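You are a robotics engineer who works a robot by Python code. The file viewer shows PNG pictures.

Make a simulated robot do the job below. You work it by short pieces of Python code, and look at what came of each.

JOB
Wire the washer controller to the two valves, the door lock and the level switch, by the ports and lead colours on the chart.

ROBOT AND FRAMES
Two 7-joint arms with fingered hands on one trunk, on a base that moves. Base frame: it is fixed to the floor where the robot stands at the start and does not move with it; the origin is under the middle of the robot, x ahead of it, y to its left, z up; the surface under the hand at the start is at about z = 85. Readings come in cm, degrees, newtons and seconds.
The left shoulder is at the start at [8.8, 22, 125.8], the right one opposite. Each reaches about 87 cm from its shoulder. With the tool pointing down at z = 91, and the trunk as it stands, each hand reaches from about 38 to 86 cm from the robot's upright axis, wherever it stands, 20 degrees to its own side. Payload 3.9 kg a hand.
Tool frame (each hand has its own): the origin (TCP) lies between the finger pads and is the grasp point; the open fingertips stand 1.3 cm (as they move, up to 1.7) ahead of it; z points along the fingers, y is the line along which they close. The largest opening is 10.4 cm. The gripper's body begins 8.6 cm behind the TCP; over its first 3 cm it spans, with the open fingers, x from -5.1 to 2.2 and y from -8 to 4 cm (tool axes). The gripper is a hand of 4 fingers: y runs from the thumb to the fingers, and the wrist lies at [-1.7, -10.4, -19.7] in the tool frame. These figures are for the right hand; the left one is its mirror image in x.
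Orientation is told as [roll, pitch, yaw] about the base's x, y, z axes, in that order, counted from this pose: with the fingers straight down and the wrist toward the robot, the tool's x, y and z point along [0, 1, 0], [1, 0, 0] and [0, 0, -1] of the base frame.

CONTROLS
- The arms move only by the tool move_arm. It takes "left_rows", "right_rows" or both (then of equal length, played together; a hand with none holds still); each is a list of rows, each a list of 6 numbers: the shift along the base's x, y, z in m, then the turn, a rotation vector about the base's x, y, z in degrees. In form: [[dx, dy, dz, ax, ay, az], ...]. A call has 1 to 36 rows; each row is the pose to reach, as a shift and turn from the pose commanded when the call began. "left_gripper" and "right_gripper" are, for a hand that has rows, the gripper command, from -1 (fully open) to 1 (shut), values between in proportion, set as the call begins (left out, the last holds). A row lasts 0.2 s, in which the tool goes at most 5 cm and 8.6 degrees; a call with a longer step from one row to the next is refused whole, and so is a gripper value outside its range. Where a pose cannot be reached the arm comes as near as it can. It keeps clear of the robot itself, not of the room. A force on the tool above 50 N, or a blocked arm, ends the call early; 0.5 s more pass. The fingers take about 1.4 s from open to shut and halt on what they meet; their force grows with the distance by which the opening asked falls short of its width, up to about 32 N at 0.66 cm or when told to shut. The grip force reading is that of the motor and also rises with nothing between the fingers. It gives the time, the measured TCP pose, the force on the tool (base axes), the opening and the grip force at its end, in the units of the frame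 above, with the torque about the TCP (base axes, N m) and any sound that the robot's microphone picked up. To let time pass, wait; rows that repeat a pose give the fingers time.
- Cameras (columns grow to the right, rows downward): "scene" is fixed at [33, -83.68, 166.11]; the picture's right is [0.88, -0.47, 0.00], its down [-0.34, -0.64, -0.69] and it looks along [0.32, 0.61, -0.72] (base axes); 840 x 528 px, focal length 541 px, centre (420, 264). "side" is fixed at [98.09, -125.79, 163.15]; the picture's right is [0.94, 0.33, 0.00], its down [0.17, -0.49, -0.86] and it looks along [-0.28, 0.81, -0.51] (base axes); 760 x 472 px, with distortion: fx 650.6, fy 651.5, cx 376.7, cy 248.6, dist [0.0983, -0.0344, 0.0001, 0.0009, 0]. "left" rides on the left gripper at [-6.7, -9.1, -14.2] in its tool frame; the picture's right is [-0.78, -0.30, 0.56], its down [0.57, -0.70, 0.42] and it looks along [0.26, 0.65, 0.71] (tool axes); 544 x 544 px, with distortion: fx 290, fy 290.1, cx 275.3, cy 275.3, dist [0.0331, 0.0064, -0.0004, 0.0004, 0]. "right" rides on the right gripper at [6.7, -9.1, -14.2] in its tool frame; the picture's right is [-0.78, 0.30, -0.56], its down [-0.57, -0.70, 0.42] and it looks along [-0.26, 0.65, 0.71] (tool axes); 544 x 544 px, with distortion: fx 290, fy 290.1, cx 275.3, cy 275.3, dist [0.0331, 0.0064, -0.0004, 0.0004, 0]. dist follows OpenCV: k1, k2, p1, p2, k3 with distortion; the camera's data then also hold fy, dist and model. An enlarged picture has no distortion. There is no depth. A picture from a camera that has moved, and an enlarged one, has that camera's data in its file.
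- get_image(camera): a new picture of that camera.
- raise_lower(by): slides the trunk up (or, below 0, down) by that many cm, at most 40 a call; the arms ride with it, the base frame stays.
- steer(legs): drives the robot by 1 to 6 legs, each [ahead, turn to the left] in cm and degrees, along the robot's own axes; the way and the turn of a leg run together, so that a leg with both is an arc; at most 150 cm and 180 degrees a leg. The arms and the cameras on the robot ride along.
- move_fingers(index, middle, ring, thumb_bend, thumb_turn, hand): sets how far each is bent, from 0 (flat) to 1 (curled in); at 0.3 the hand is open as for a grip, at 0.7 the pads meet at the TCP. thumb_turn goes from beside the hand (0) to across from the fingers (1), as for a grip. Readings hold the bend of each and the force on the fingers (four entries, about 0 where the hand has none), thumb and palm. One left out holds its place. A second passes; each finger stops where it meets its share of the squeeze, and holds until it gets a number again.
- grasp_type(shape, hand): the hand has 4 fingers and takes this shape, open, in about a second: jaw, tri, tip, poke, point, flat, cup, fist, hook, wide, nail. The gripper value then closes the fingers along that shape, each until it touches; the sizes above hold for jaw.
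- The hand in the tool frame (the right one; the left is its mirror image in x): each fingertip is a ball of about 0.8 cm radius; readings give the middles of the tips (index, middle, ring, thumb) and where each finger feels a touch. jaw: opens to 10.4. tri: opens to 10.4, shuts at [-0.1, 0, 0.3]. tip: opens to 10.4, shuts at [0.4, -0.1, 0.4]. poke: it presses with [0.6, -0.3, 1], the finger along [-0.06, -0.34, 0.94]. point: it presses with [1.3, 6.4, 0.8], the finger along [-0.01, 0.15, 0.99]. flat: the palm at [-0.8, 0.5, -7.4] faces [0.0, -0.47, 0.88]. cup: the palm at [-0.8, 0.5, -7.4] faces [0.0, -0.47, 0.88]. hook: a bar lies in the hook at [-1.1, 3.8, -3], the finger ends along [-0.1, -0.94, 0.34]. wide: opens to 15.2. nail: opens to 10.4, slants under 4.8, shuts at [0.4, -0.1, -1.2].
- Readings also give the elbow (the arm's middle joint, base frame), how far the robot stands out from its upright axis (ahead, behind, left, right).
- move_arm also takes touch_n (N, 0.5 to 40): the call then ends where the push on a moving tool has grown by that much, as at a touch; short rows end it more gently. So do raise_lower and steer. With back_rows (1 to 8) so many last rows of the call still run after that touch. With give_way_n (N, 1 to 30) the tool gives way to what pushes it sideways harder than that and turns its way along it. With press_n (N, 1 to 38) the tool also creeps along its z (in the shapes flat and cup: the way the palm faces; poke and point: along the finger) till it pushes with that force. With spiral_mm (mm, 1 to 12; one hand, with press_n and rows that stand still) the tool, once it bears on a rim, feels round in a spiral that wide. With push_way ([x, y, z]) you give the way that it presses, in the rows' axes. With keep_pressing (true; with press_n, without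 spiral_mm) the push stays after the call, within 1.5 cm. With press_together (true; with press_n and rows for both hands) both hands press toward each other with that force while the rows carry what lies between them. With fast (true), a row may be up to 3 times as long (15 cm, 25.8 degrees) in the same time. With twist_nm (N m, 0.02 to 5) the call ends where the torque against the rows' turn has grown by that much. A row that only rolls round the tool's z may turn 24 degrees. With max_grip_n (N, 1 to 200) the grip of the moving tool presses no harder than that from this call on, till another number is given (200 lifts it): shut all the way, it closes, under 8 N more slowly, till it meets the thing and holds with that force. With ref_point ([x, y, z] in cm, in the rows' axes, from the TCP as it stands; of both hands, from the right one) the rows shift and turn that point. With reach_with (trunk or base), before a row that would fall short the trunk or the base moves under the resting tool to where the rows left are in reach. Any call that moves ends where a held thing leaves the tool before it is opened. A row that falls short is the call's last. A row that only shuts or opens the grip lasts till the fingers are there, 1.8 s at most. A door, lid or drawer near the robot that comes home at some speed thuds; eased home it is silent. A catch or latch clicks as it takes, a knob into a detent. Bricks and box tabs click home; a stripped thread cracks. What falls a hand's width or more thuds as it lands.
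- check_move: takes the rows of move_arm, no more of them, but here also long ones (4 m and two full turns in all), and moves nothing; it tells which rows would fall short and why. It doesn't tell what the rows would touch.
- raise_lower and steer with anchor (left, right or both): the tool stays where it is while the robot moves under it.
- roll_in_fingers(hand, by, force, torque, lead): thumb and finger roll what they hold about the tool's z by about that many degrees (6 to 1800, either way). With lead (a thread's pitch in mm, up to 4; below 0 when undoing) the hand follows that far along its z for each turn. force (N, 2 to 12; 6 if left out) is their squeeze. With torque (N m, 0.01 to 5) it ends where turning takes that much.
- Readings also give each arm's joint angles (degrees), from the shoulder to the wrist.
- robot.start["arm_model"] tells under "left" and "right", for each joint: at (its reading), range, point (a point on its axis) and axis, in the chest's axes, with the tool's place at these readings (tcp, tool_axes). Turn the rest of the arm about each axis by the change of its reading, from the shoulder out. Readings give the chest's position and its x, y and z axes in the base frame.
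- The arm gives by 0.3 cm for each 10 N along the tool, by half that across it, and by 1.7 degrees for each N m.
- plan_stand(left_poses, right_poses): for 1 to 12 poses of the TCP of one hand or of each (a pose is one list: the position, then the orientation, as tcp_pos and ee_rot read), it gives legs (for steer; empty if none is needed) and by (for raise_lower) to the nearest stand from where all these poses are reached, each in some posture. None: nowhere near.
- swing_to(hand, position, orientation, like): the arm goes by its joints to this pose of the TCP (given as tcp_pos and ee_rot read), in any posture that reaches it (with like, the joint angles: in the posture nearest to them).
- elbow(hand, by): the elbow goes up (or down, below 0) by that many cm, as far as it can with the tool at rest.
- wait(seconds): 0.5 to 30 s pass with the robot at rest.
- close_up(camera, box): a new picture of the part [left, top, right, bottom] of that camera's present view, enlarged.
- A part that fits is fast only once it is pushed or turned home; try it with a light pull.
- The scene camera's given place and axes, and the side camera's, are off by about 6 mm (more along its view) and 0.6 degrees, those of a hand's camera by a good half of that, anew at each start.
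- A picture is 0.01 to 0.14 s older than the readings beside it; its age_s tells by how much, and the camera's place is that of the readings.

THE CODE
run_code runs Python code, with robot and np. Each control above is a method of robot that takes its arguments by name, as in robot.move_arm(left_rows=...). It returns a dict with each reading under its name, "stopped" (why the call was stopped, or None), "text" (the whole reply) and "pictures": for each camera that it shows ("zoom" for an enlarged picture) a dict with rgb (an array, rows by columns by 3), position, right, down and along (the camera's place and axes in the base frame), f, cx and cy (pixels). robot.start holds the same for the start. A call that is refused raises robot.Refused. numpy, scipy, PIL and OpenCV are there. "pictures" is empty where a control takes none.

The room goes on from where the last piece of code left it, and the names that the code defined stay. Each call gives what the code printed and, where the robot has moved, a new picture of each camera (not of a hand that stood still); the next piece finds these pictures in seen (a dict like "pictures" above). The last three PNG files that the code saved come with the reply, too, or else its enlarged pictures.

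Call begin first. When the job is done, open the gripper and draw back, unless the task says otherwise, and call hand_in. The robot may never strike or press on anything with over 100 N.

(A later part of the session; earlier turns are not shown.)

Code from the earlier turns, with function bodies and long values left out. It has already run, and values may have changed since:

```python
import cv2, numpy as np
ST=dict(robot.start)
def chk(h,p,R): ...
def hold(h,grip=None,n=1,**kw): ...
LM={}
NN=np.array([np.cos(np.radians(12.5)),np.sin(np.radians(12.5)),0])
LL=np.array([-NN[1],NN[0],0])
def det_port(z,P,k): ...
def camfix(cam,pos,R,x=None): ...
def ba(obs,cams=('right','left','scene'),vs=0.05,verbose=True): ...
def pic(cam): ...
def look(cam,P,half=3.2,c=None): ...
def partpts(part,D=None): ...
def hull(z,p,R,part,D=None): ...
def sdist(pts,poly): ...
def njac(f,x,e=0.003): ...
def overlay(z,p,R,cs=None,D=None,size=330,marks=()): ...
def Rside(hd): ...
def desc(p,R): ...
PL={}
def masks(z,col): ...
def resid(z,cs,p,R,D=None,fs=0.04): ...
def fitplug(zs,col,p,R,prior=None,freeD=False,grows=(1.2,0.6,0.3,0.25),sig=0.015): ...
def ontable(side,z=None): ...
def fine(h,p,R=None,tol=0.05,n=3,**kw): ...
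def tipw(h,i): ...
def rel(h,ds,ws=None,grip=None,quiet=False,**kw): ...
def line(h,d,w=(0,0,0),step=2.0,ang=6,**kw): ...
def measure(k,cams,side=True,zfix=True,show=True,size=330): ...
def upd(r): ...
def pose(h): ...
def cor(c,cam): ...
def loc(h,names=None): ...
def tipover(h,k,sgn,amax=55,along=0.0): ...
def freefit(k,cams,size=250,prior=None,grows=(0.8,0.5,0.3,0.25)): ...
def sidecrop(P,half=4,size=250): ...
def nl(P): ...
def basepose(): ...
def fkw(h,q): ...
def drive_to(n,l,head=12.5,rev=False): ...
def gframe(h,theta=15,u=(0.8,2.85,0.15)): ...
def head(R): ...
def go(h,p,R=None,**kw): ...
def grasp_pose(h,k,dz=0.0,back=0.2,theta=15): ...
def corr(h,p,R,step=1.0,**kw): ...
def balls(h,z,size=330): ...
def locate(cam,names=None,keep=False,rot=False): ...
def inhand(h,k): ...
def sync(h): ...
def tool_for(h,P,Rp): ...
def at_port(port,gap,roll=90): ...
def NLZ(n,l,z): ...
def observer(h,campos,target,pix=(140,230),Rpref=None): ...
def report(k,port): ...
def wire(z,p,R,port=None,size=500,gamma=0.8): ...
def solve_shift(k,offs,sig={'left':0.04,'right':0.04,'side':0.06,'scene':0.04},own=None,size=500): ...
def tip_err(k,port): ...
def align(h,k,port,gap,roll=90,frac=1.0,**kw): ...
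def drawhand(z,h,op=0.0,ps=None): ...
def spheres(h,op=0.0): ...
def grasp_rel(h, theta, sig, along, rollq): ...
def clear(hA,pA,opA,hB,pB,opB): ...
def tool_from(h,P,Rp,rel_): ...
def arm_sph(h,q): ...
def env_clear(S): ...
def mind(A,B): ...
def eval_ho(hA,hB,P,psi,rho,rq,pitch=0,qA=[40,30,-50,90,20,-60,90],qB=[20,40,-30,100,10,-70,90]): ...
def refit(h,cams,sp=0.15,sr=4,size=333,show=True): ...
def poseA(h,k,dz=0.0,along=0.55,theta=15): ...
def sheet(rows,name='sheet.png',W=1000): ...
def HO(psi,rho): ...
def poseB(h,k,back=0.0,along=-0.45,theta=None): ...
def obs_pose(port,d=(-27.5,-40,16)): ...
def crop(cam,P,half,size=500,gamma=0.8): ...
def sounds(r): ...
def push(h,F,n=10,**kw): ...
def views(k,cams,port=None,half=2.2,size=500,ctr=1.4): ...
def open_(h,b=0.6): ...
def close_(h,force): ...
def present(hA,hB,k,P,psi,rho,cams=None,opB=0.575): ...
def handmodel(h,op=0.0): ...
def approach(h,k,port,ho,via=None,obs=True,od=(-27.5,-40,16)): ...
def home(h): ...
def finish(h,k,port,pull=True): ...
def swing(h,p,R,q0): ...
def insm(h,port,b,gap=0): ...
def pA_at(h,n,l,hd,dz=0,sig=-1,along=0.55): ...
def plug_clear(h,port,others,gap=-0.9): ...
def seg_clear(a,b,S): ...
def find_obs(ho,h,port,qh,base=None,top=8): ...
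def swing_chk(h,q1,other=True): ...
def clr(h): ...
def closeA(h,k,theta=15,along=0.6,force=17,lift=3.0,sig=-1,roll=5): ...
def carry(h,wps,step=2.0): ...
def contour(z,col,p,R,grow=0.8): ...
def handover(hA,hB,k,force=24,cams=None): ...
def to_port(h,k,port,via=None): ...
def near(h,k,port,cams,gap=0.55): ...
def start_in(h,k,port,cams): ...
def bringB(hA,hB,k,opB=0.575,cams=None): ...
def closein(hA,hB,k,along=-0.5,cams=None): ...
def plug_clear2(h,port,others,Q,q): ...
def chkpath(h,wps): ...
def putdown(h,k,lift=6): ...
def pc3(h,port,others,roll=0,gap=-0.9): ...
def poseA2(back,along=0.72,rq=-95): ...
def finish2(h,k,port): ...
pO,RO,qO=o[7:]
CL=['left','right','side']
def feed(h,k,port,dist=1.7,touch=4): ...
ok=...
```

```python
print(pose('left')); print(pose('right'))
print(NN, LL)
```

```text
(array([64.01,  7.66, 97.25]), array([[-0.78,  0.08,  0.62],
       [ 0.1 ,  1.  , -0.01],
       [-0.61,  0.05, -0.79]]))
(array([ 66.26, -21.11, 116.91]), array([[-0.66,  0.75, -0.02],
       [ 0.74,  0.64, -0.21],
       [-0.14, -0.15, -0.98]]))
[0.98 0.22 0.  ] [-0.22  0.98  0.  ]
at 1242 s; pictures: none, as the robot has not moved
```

```python
pL,RL=pose('left'); pR,RR=pose('right')
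print(chk('left',pL+NLZ(-10,4,12),RL))
print(chk('right',pR+NLZ(-6,-12,0),RR))
clr('left'); clr('right')
r=line('right',NLZ(-6,-12,0),step=2.5,touch_n=5); print(r['stopped']); clr('right')
r=line('left',NLZ(-10,4,12),step=2.5,touch_n=5); print(r['stopped']); clr('left')
print(pose('left')[0],pose('right')[0])
```

```text
every row is in reach
left fingertips at the last pose, as now bent (base frame): [[54.4, 11.4, 109.6], [48.8, 8.8, 113.0], [47.0, 8.7, 112.2], [53.8, 7.0, 109.4]]
every row is in reach
right fingertips at the last pose, as now bent (base frame): [[63.9, -32.2, 116.3], [63.1, -34.3, 122.9], [64.2, -35.7, 123.8], [60.7, -35.0, 117.1]]
   env [11.6 16.3  5.4 43.2 53.  16.3] arm 15.3
   env [30.1 23.3 28.1 26.9 26.1 13. ] arm 15.3
right t 1248.4 pos [ 62.91 -34.15 117.19] rot [-8.2  8.7 40.3] F [-0.1 -0.1  0.1] open 2.84 grip 0.1 stop None
None
   env [30.8 26.8 38.  26.5 31.4 19.2] arm 25.8
left t 1255.2 pos [ 53.3    9.24 109.45] rot [-38.   -3.1  85.3] F [ 0.4 -0.5 -0.2] open 2.83 grip 0.1 stop None
None
   env [23.7 29.1 20.3 54.2 64.  27. ] arm 27.8
[ 53.3    9.24 109.45] [ 62.9  -34.15 117.19]
at 1255 s; pictures: scene, right, left, side
```

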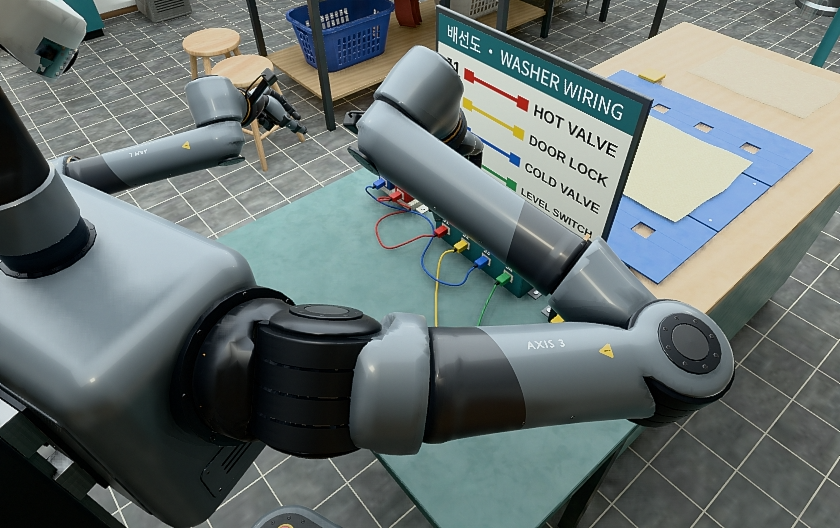

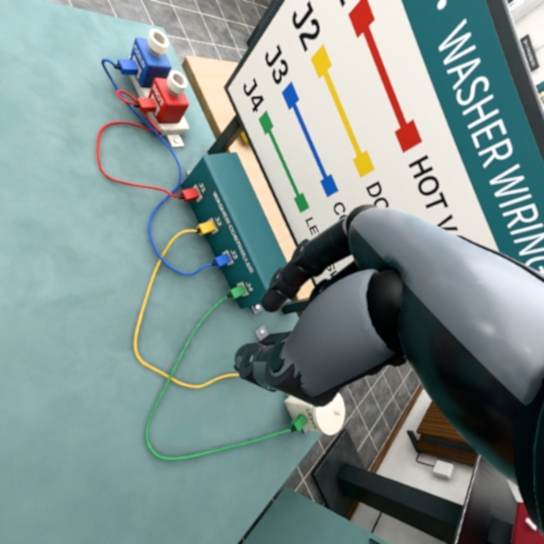

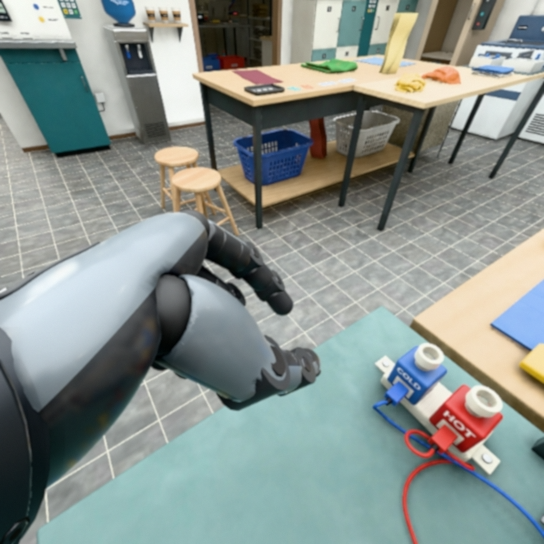

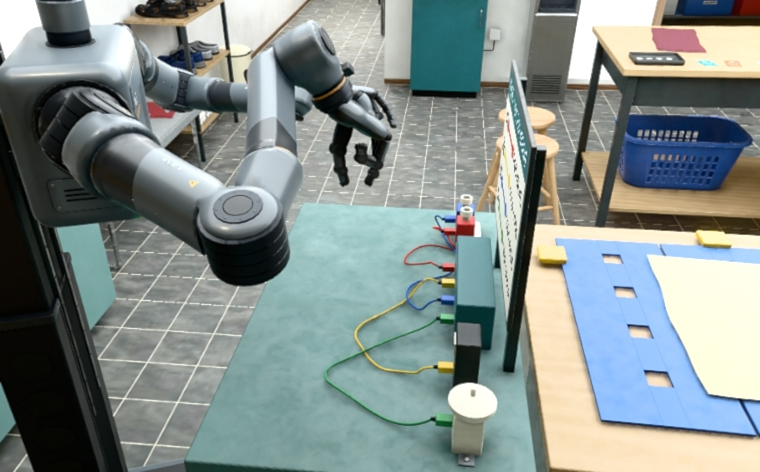

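```python
z=[[0,0,0,0,0,0]]*8
r=robot.move_arm(left_rows=z,right_rows=z,left_gripper=-1,right_gripper=-1); upd(r)
print({k:r[k] for k in r if 'open' in k or 'force' in k or k=='stopped'})
ports=['COLD','HOT','J1','J2','J3','J4','LOCK','LEVEL']
sheet([[crop('side',LM[p]-NN*1,3.2,330) for p in ports]],name='final_side.png',W=1320)
sheet([[crop('left',(LM['COLD']+LM['HOT'])/2,7,500), crop('right',(LM['J2']+LM['J3'])/2,11,500)]],name='final_hand.png')
```

```text
{'stopped': None, 'left_ft_force': [-0.3, -0.7, 0.3], 'left_mean force': [-0.12, -0.01, -0.07], 'left_opening': 9.21, 'left_grip_force': 0.1, 'left_finger forces': [0.0, 0.0, 0.1, 0.1, 0.0, 0.0], 'right_ft_force': [-0.5, -0.2, -0.5], 'right_mean force': [-0.06, -0.02, 0.0], 'right_opening': 10.22, 'right_grip_force': 0.0, 'right_finger forces': [0.1, 0.0, 0.0, 0.0, 0.1, 0.0]}
at 1266 s; pictures: scene, right, left, side, final_side.png, final_hand.png
```

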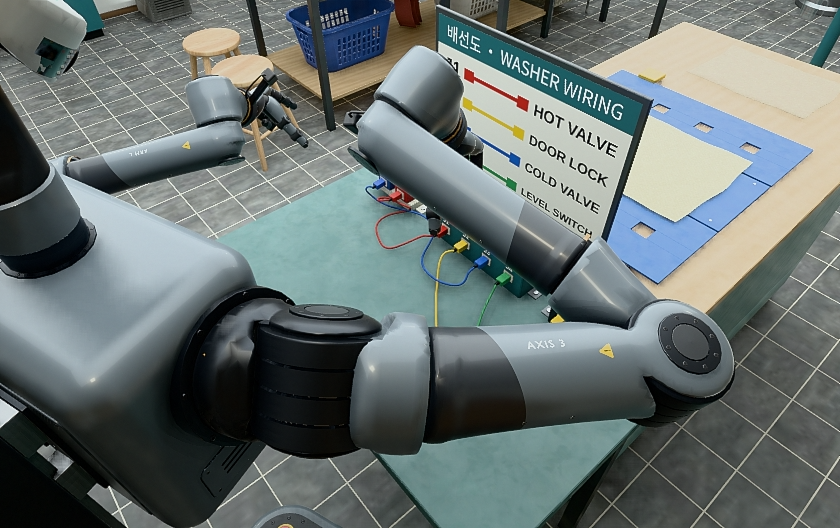

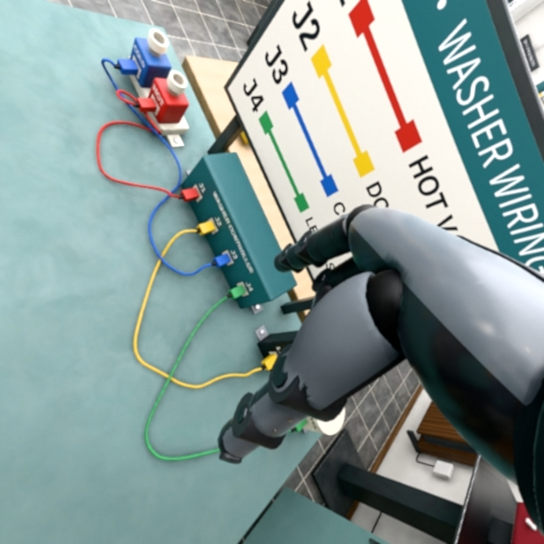

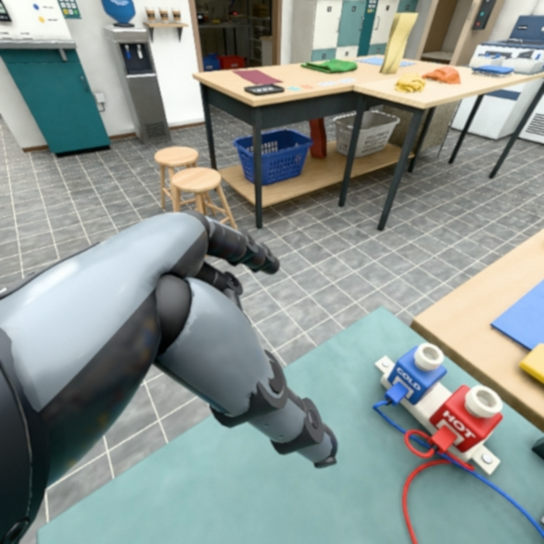

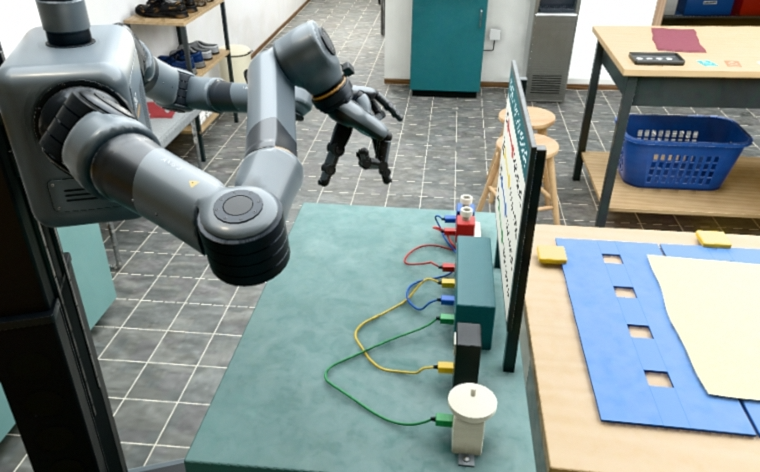

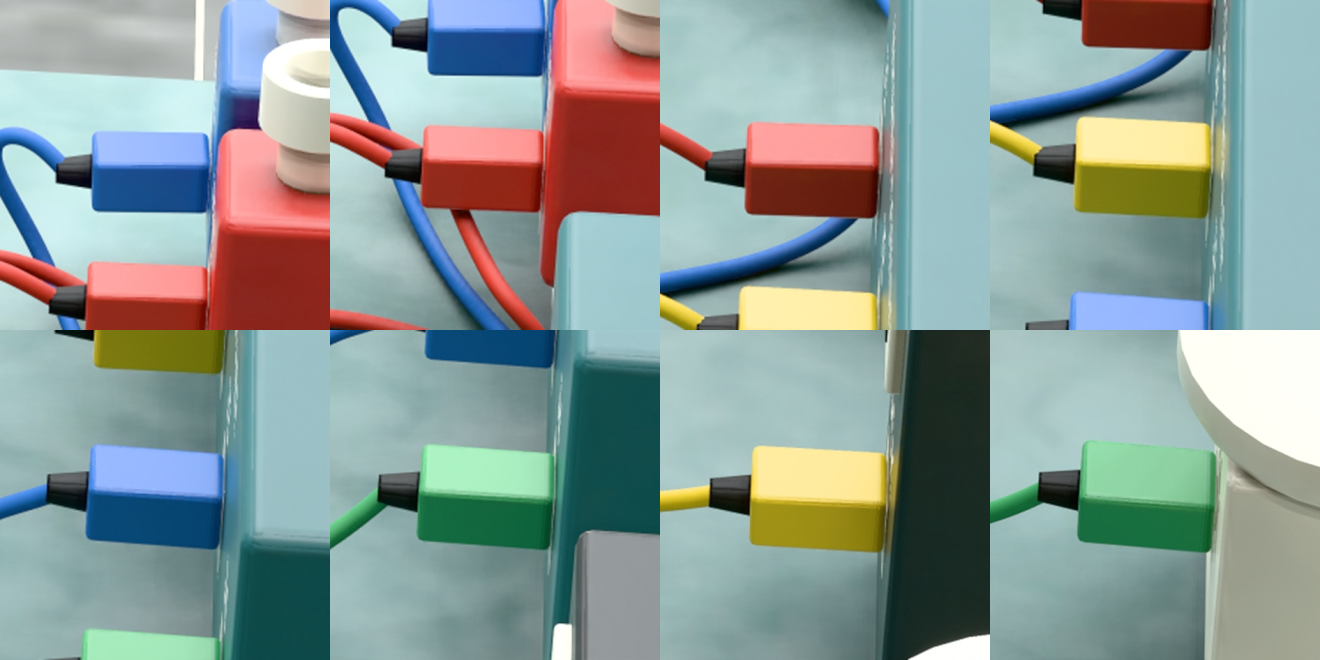

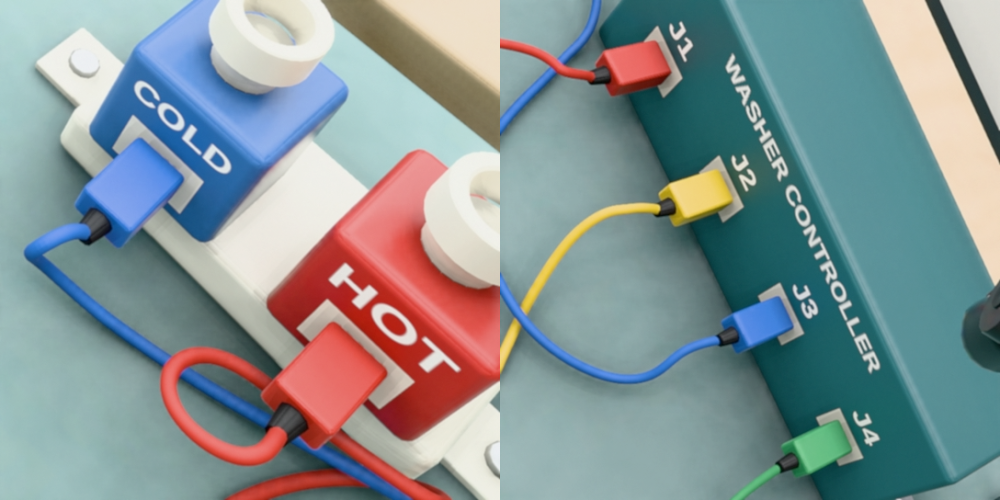

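Request:
hand_in()

```text
Handed in.
```

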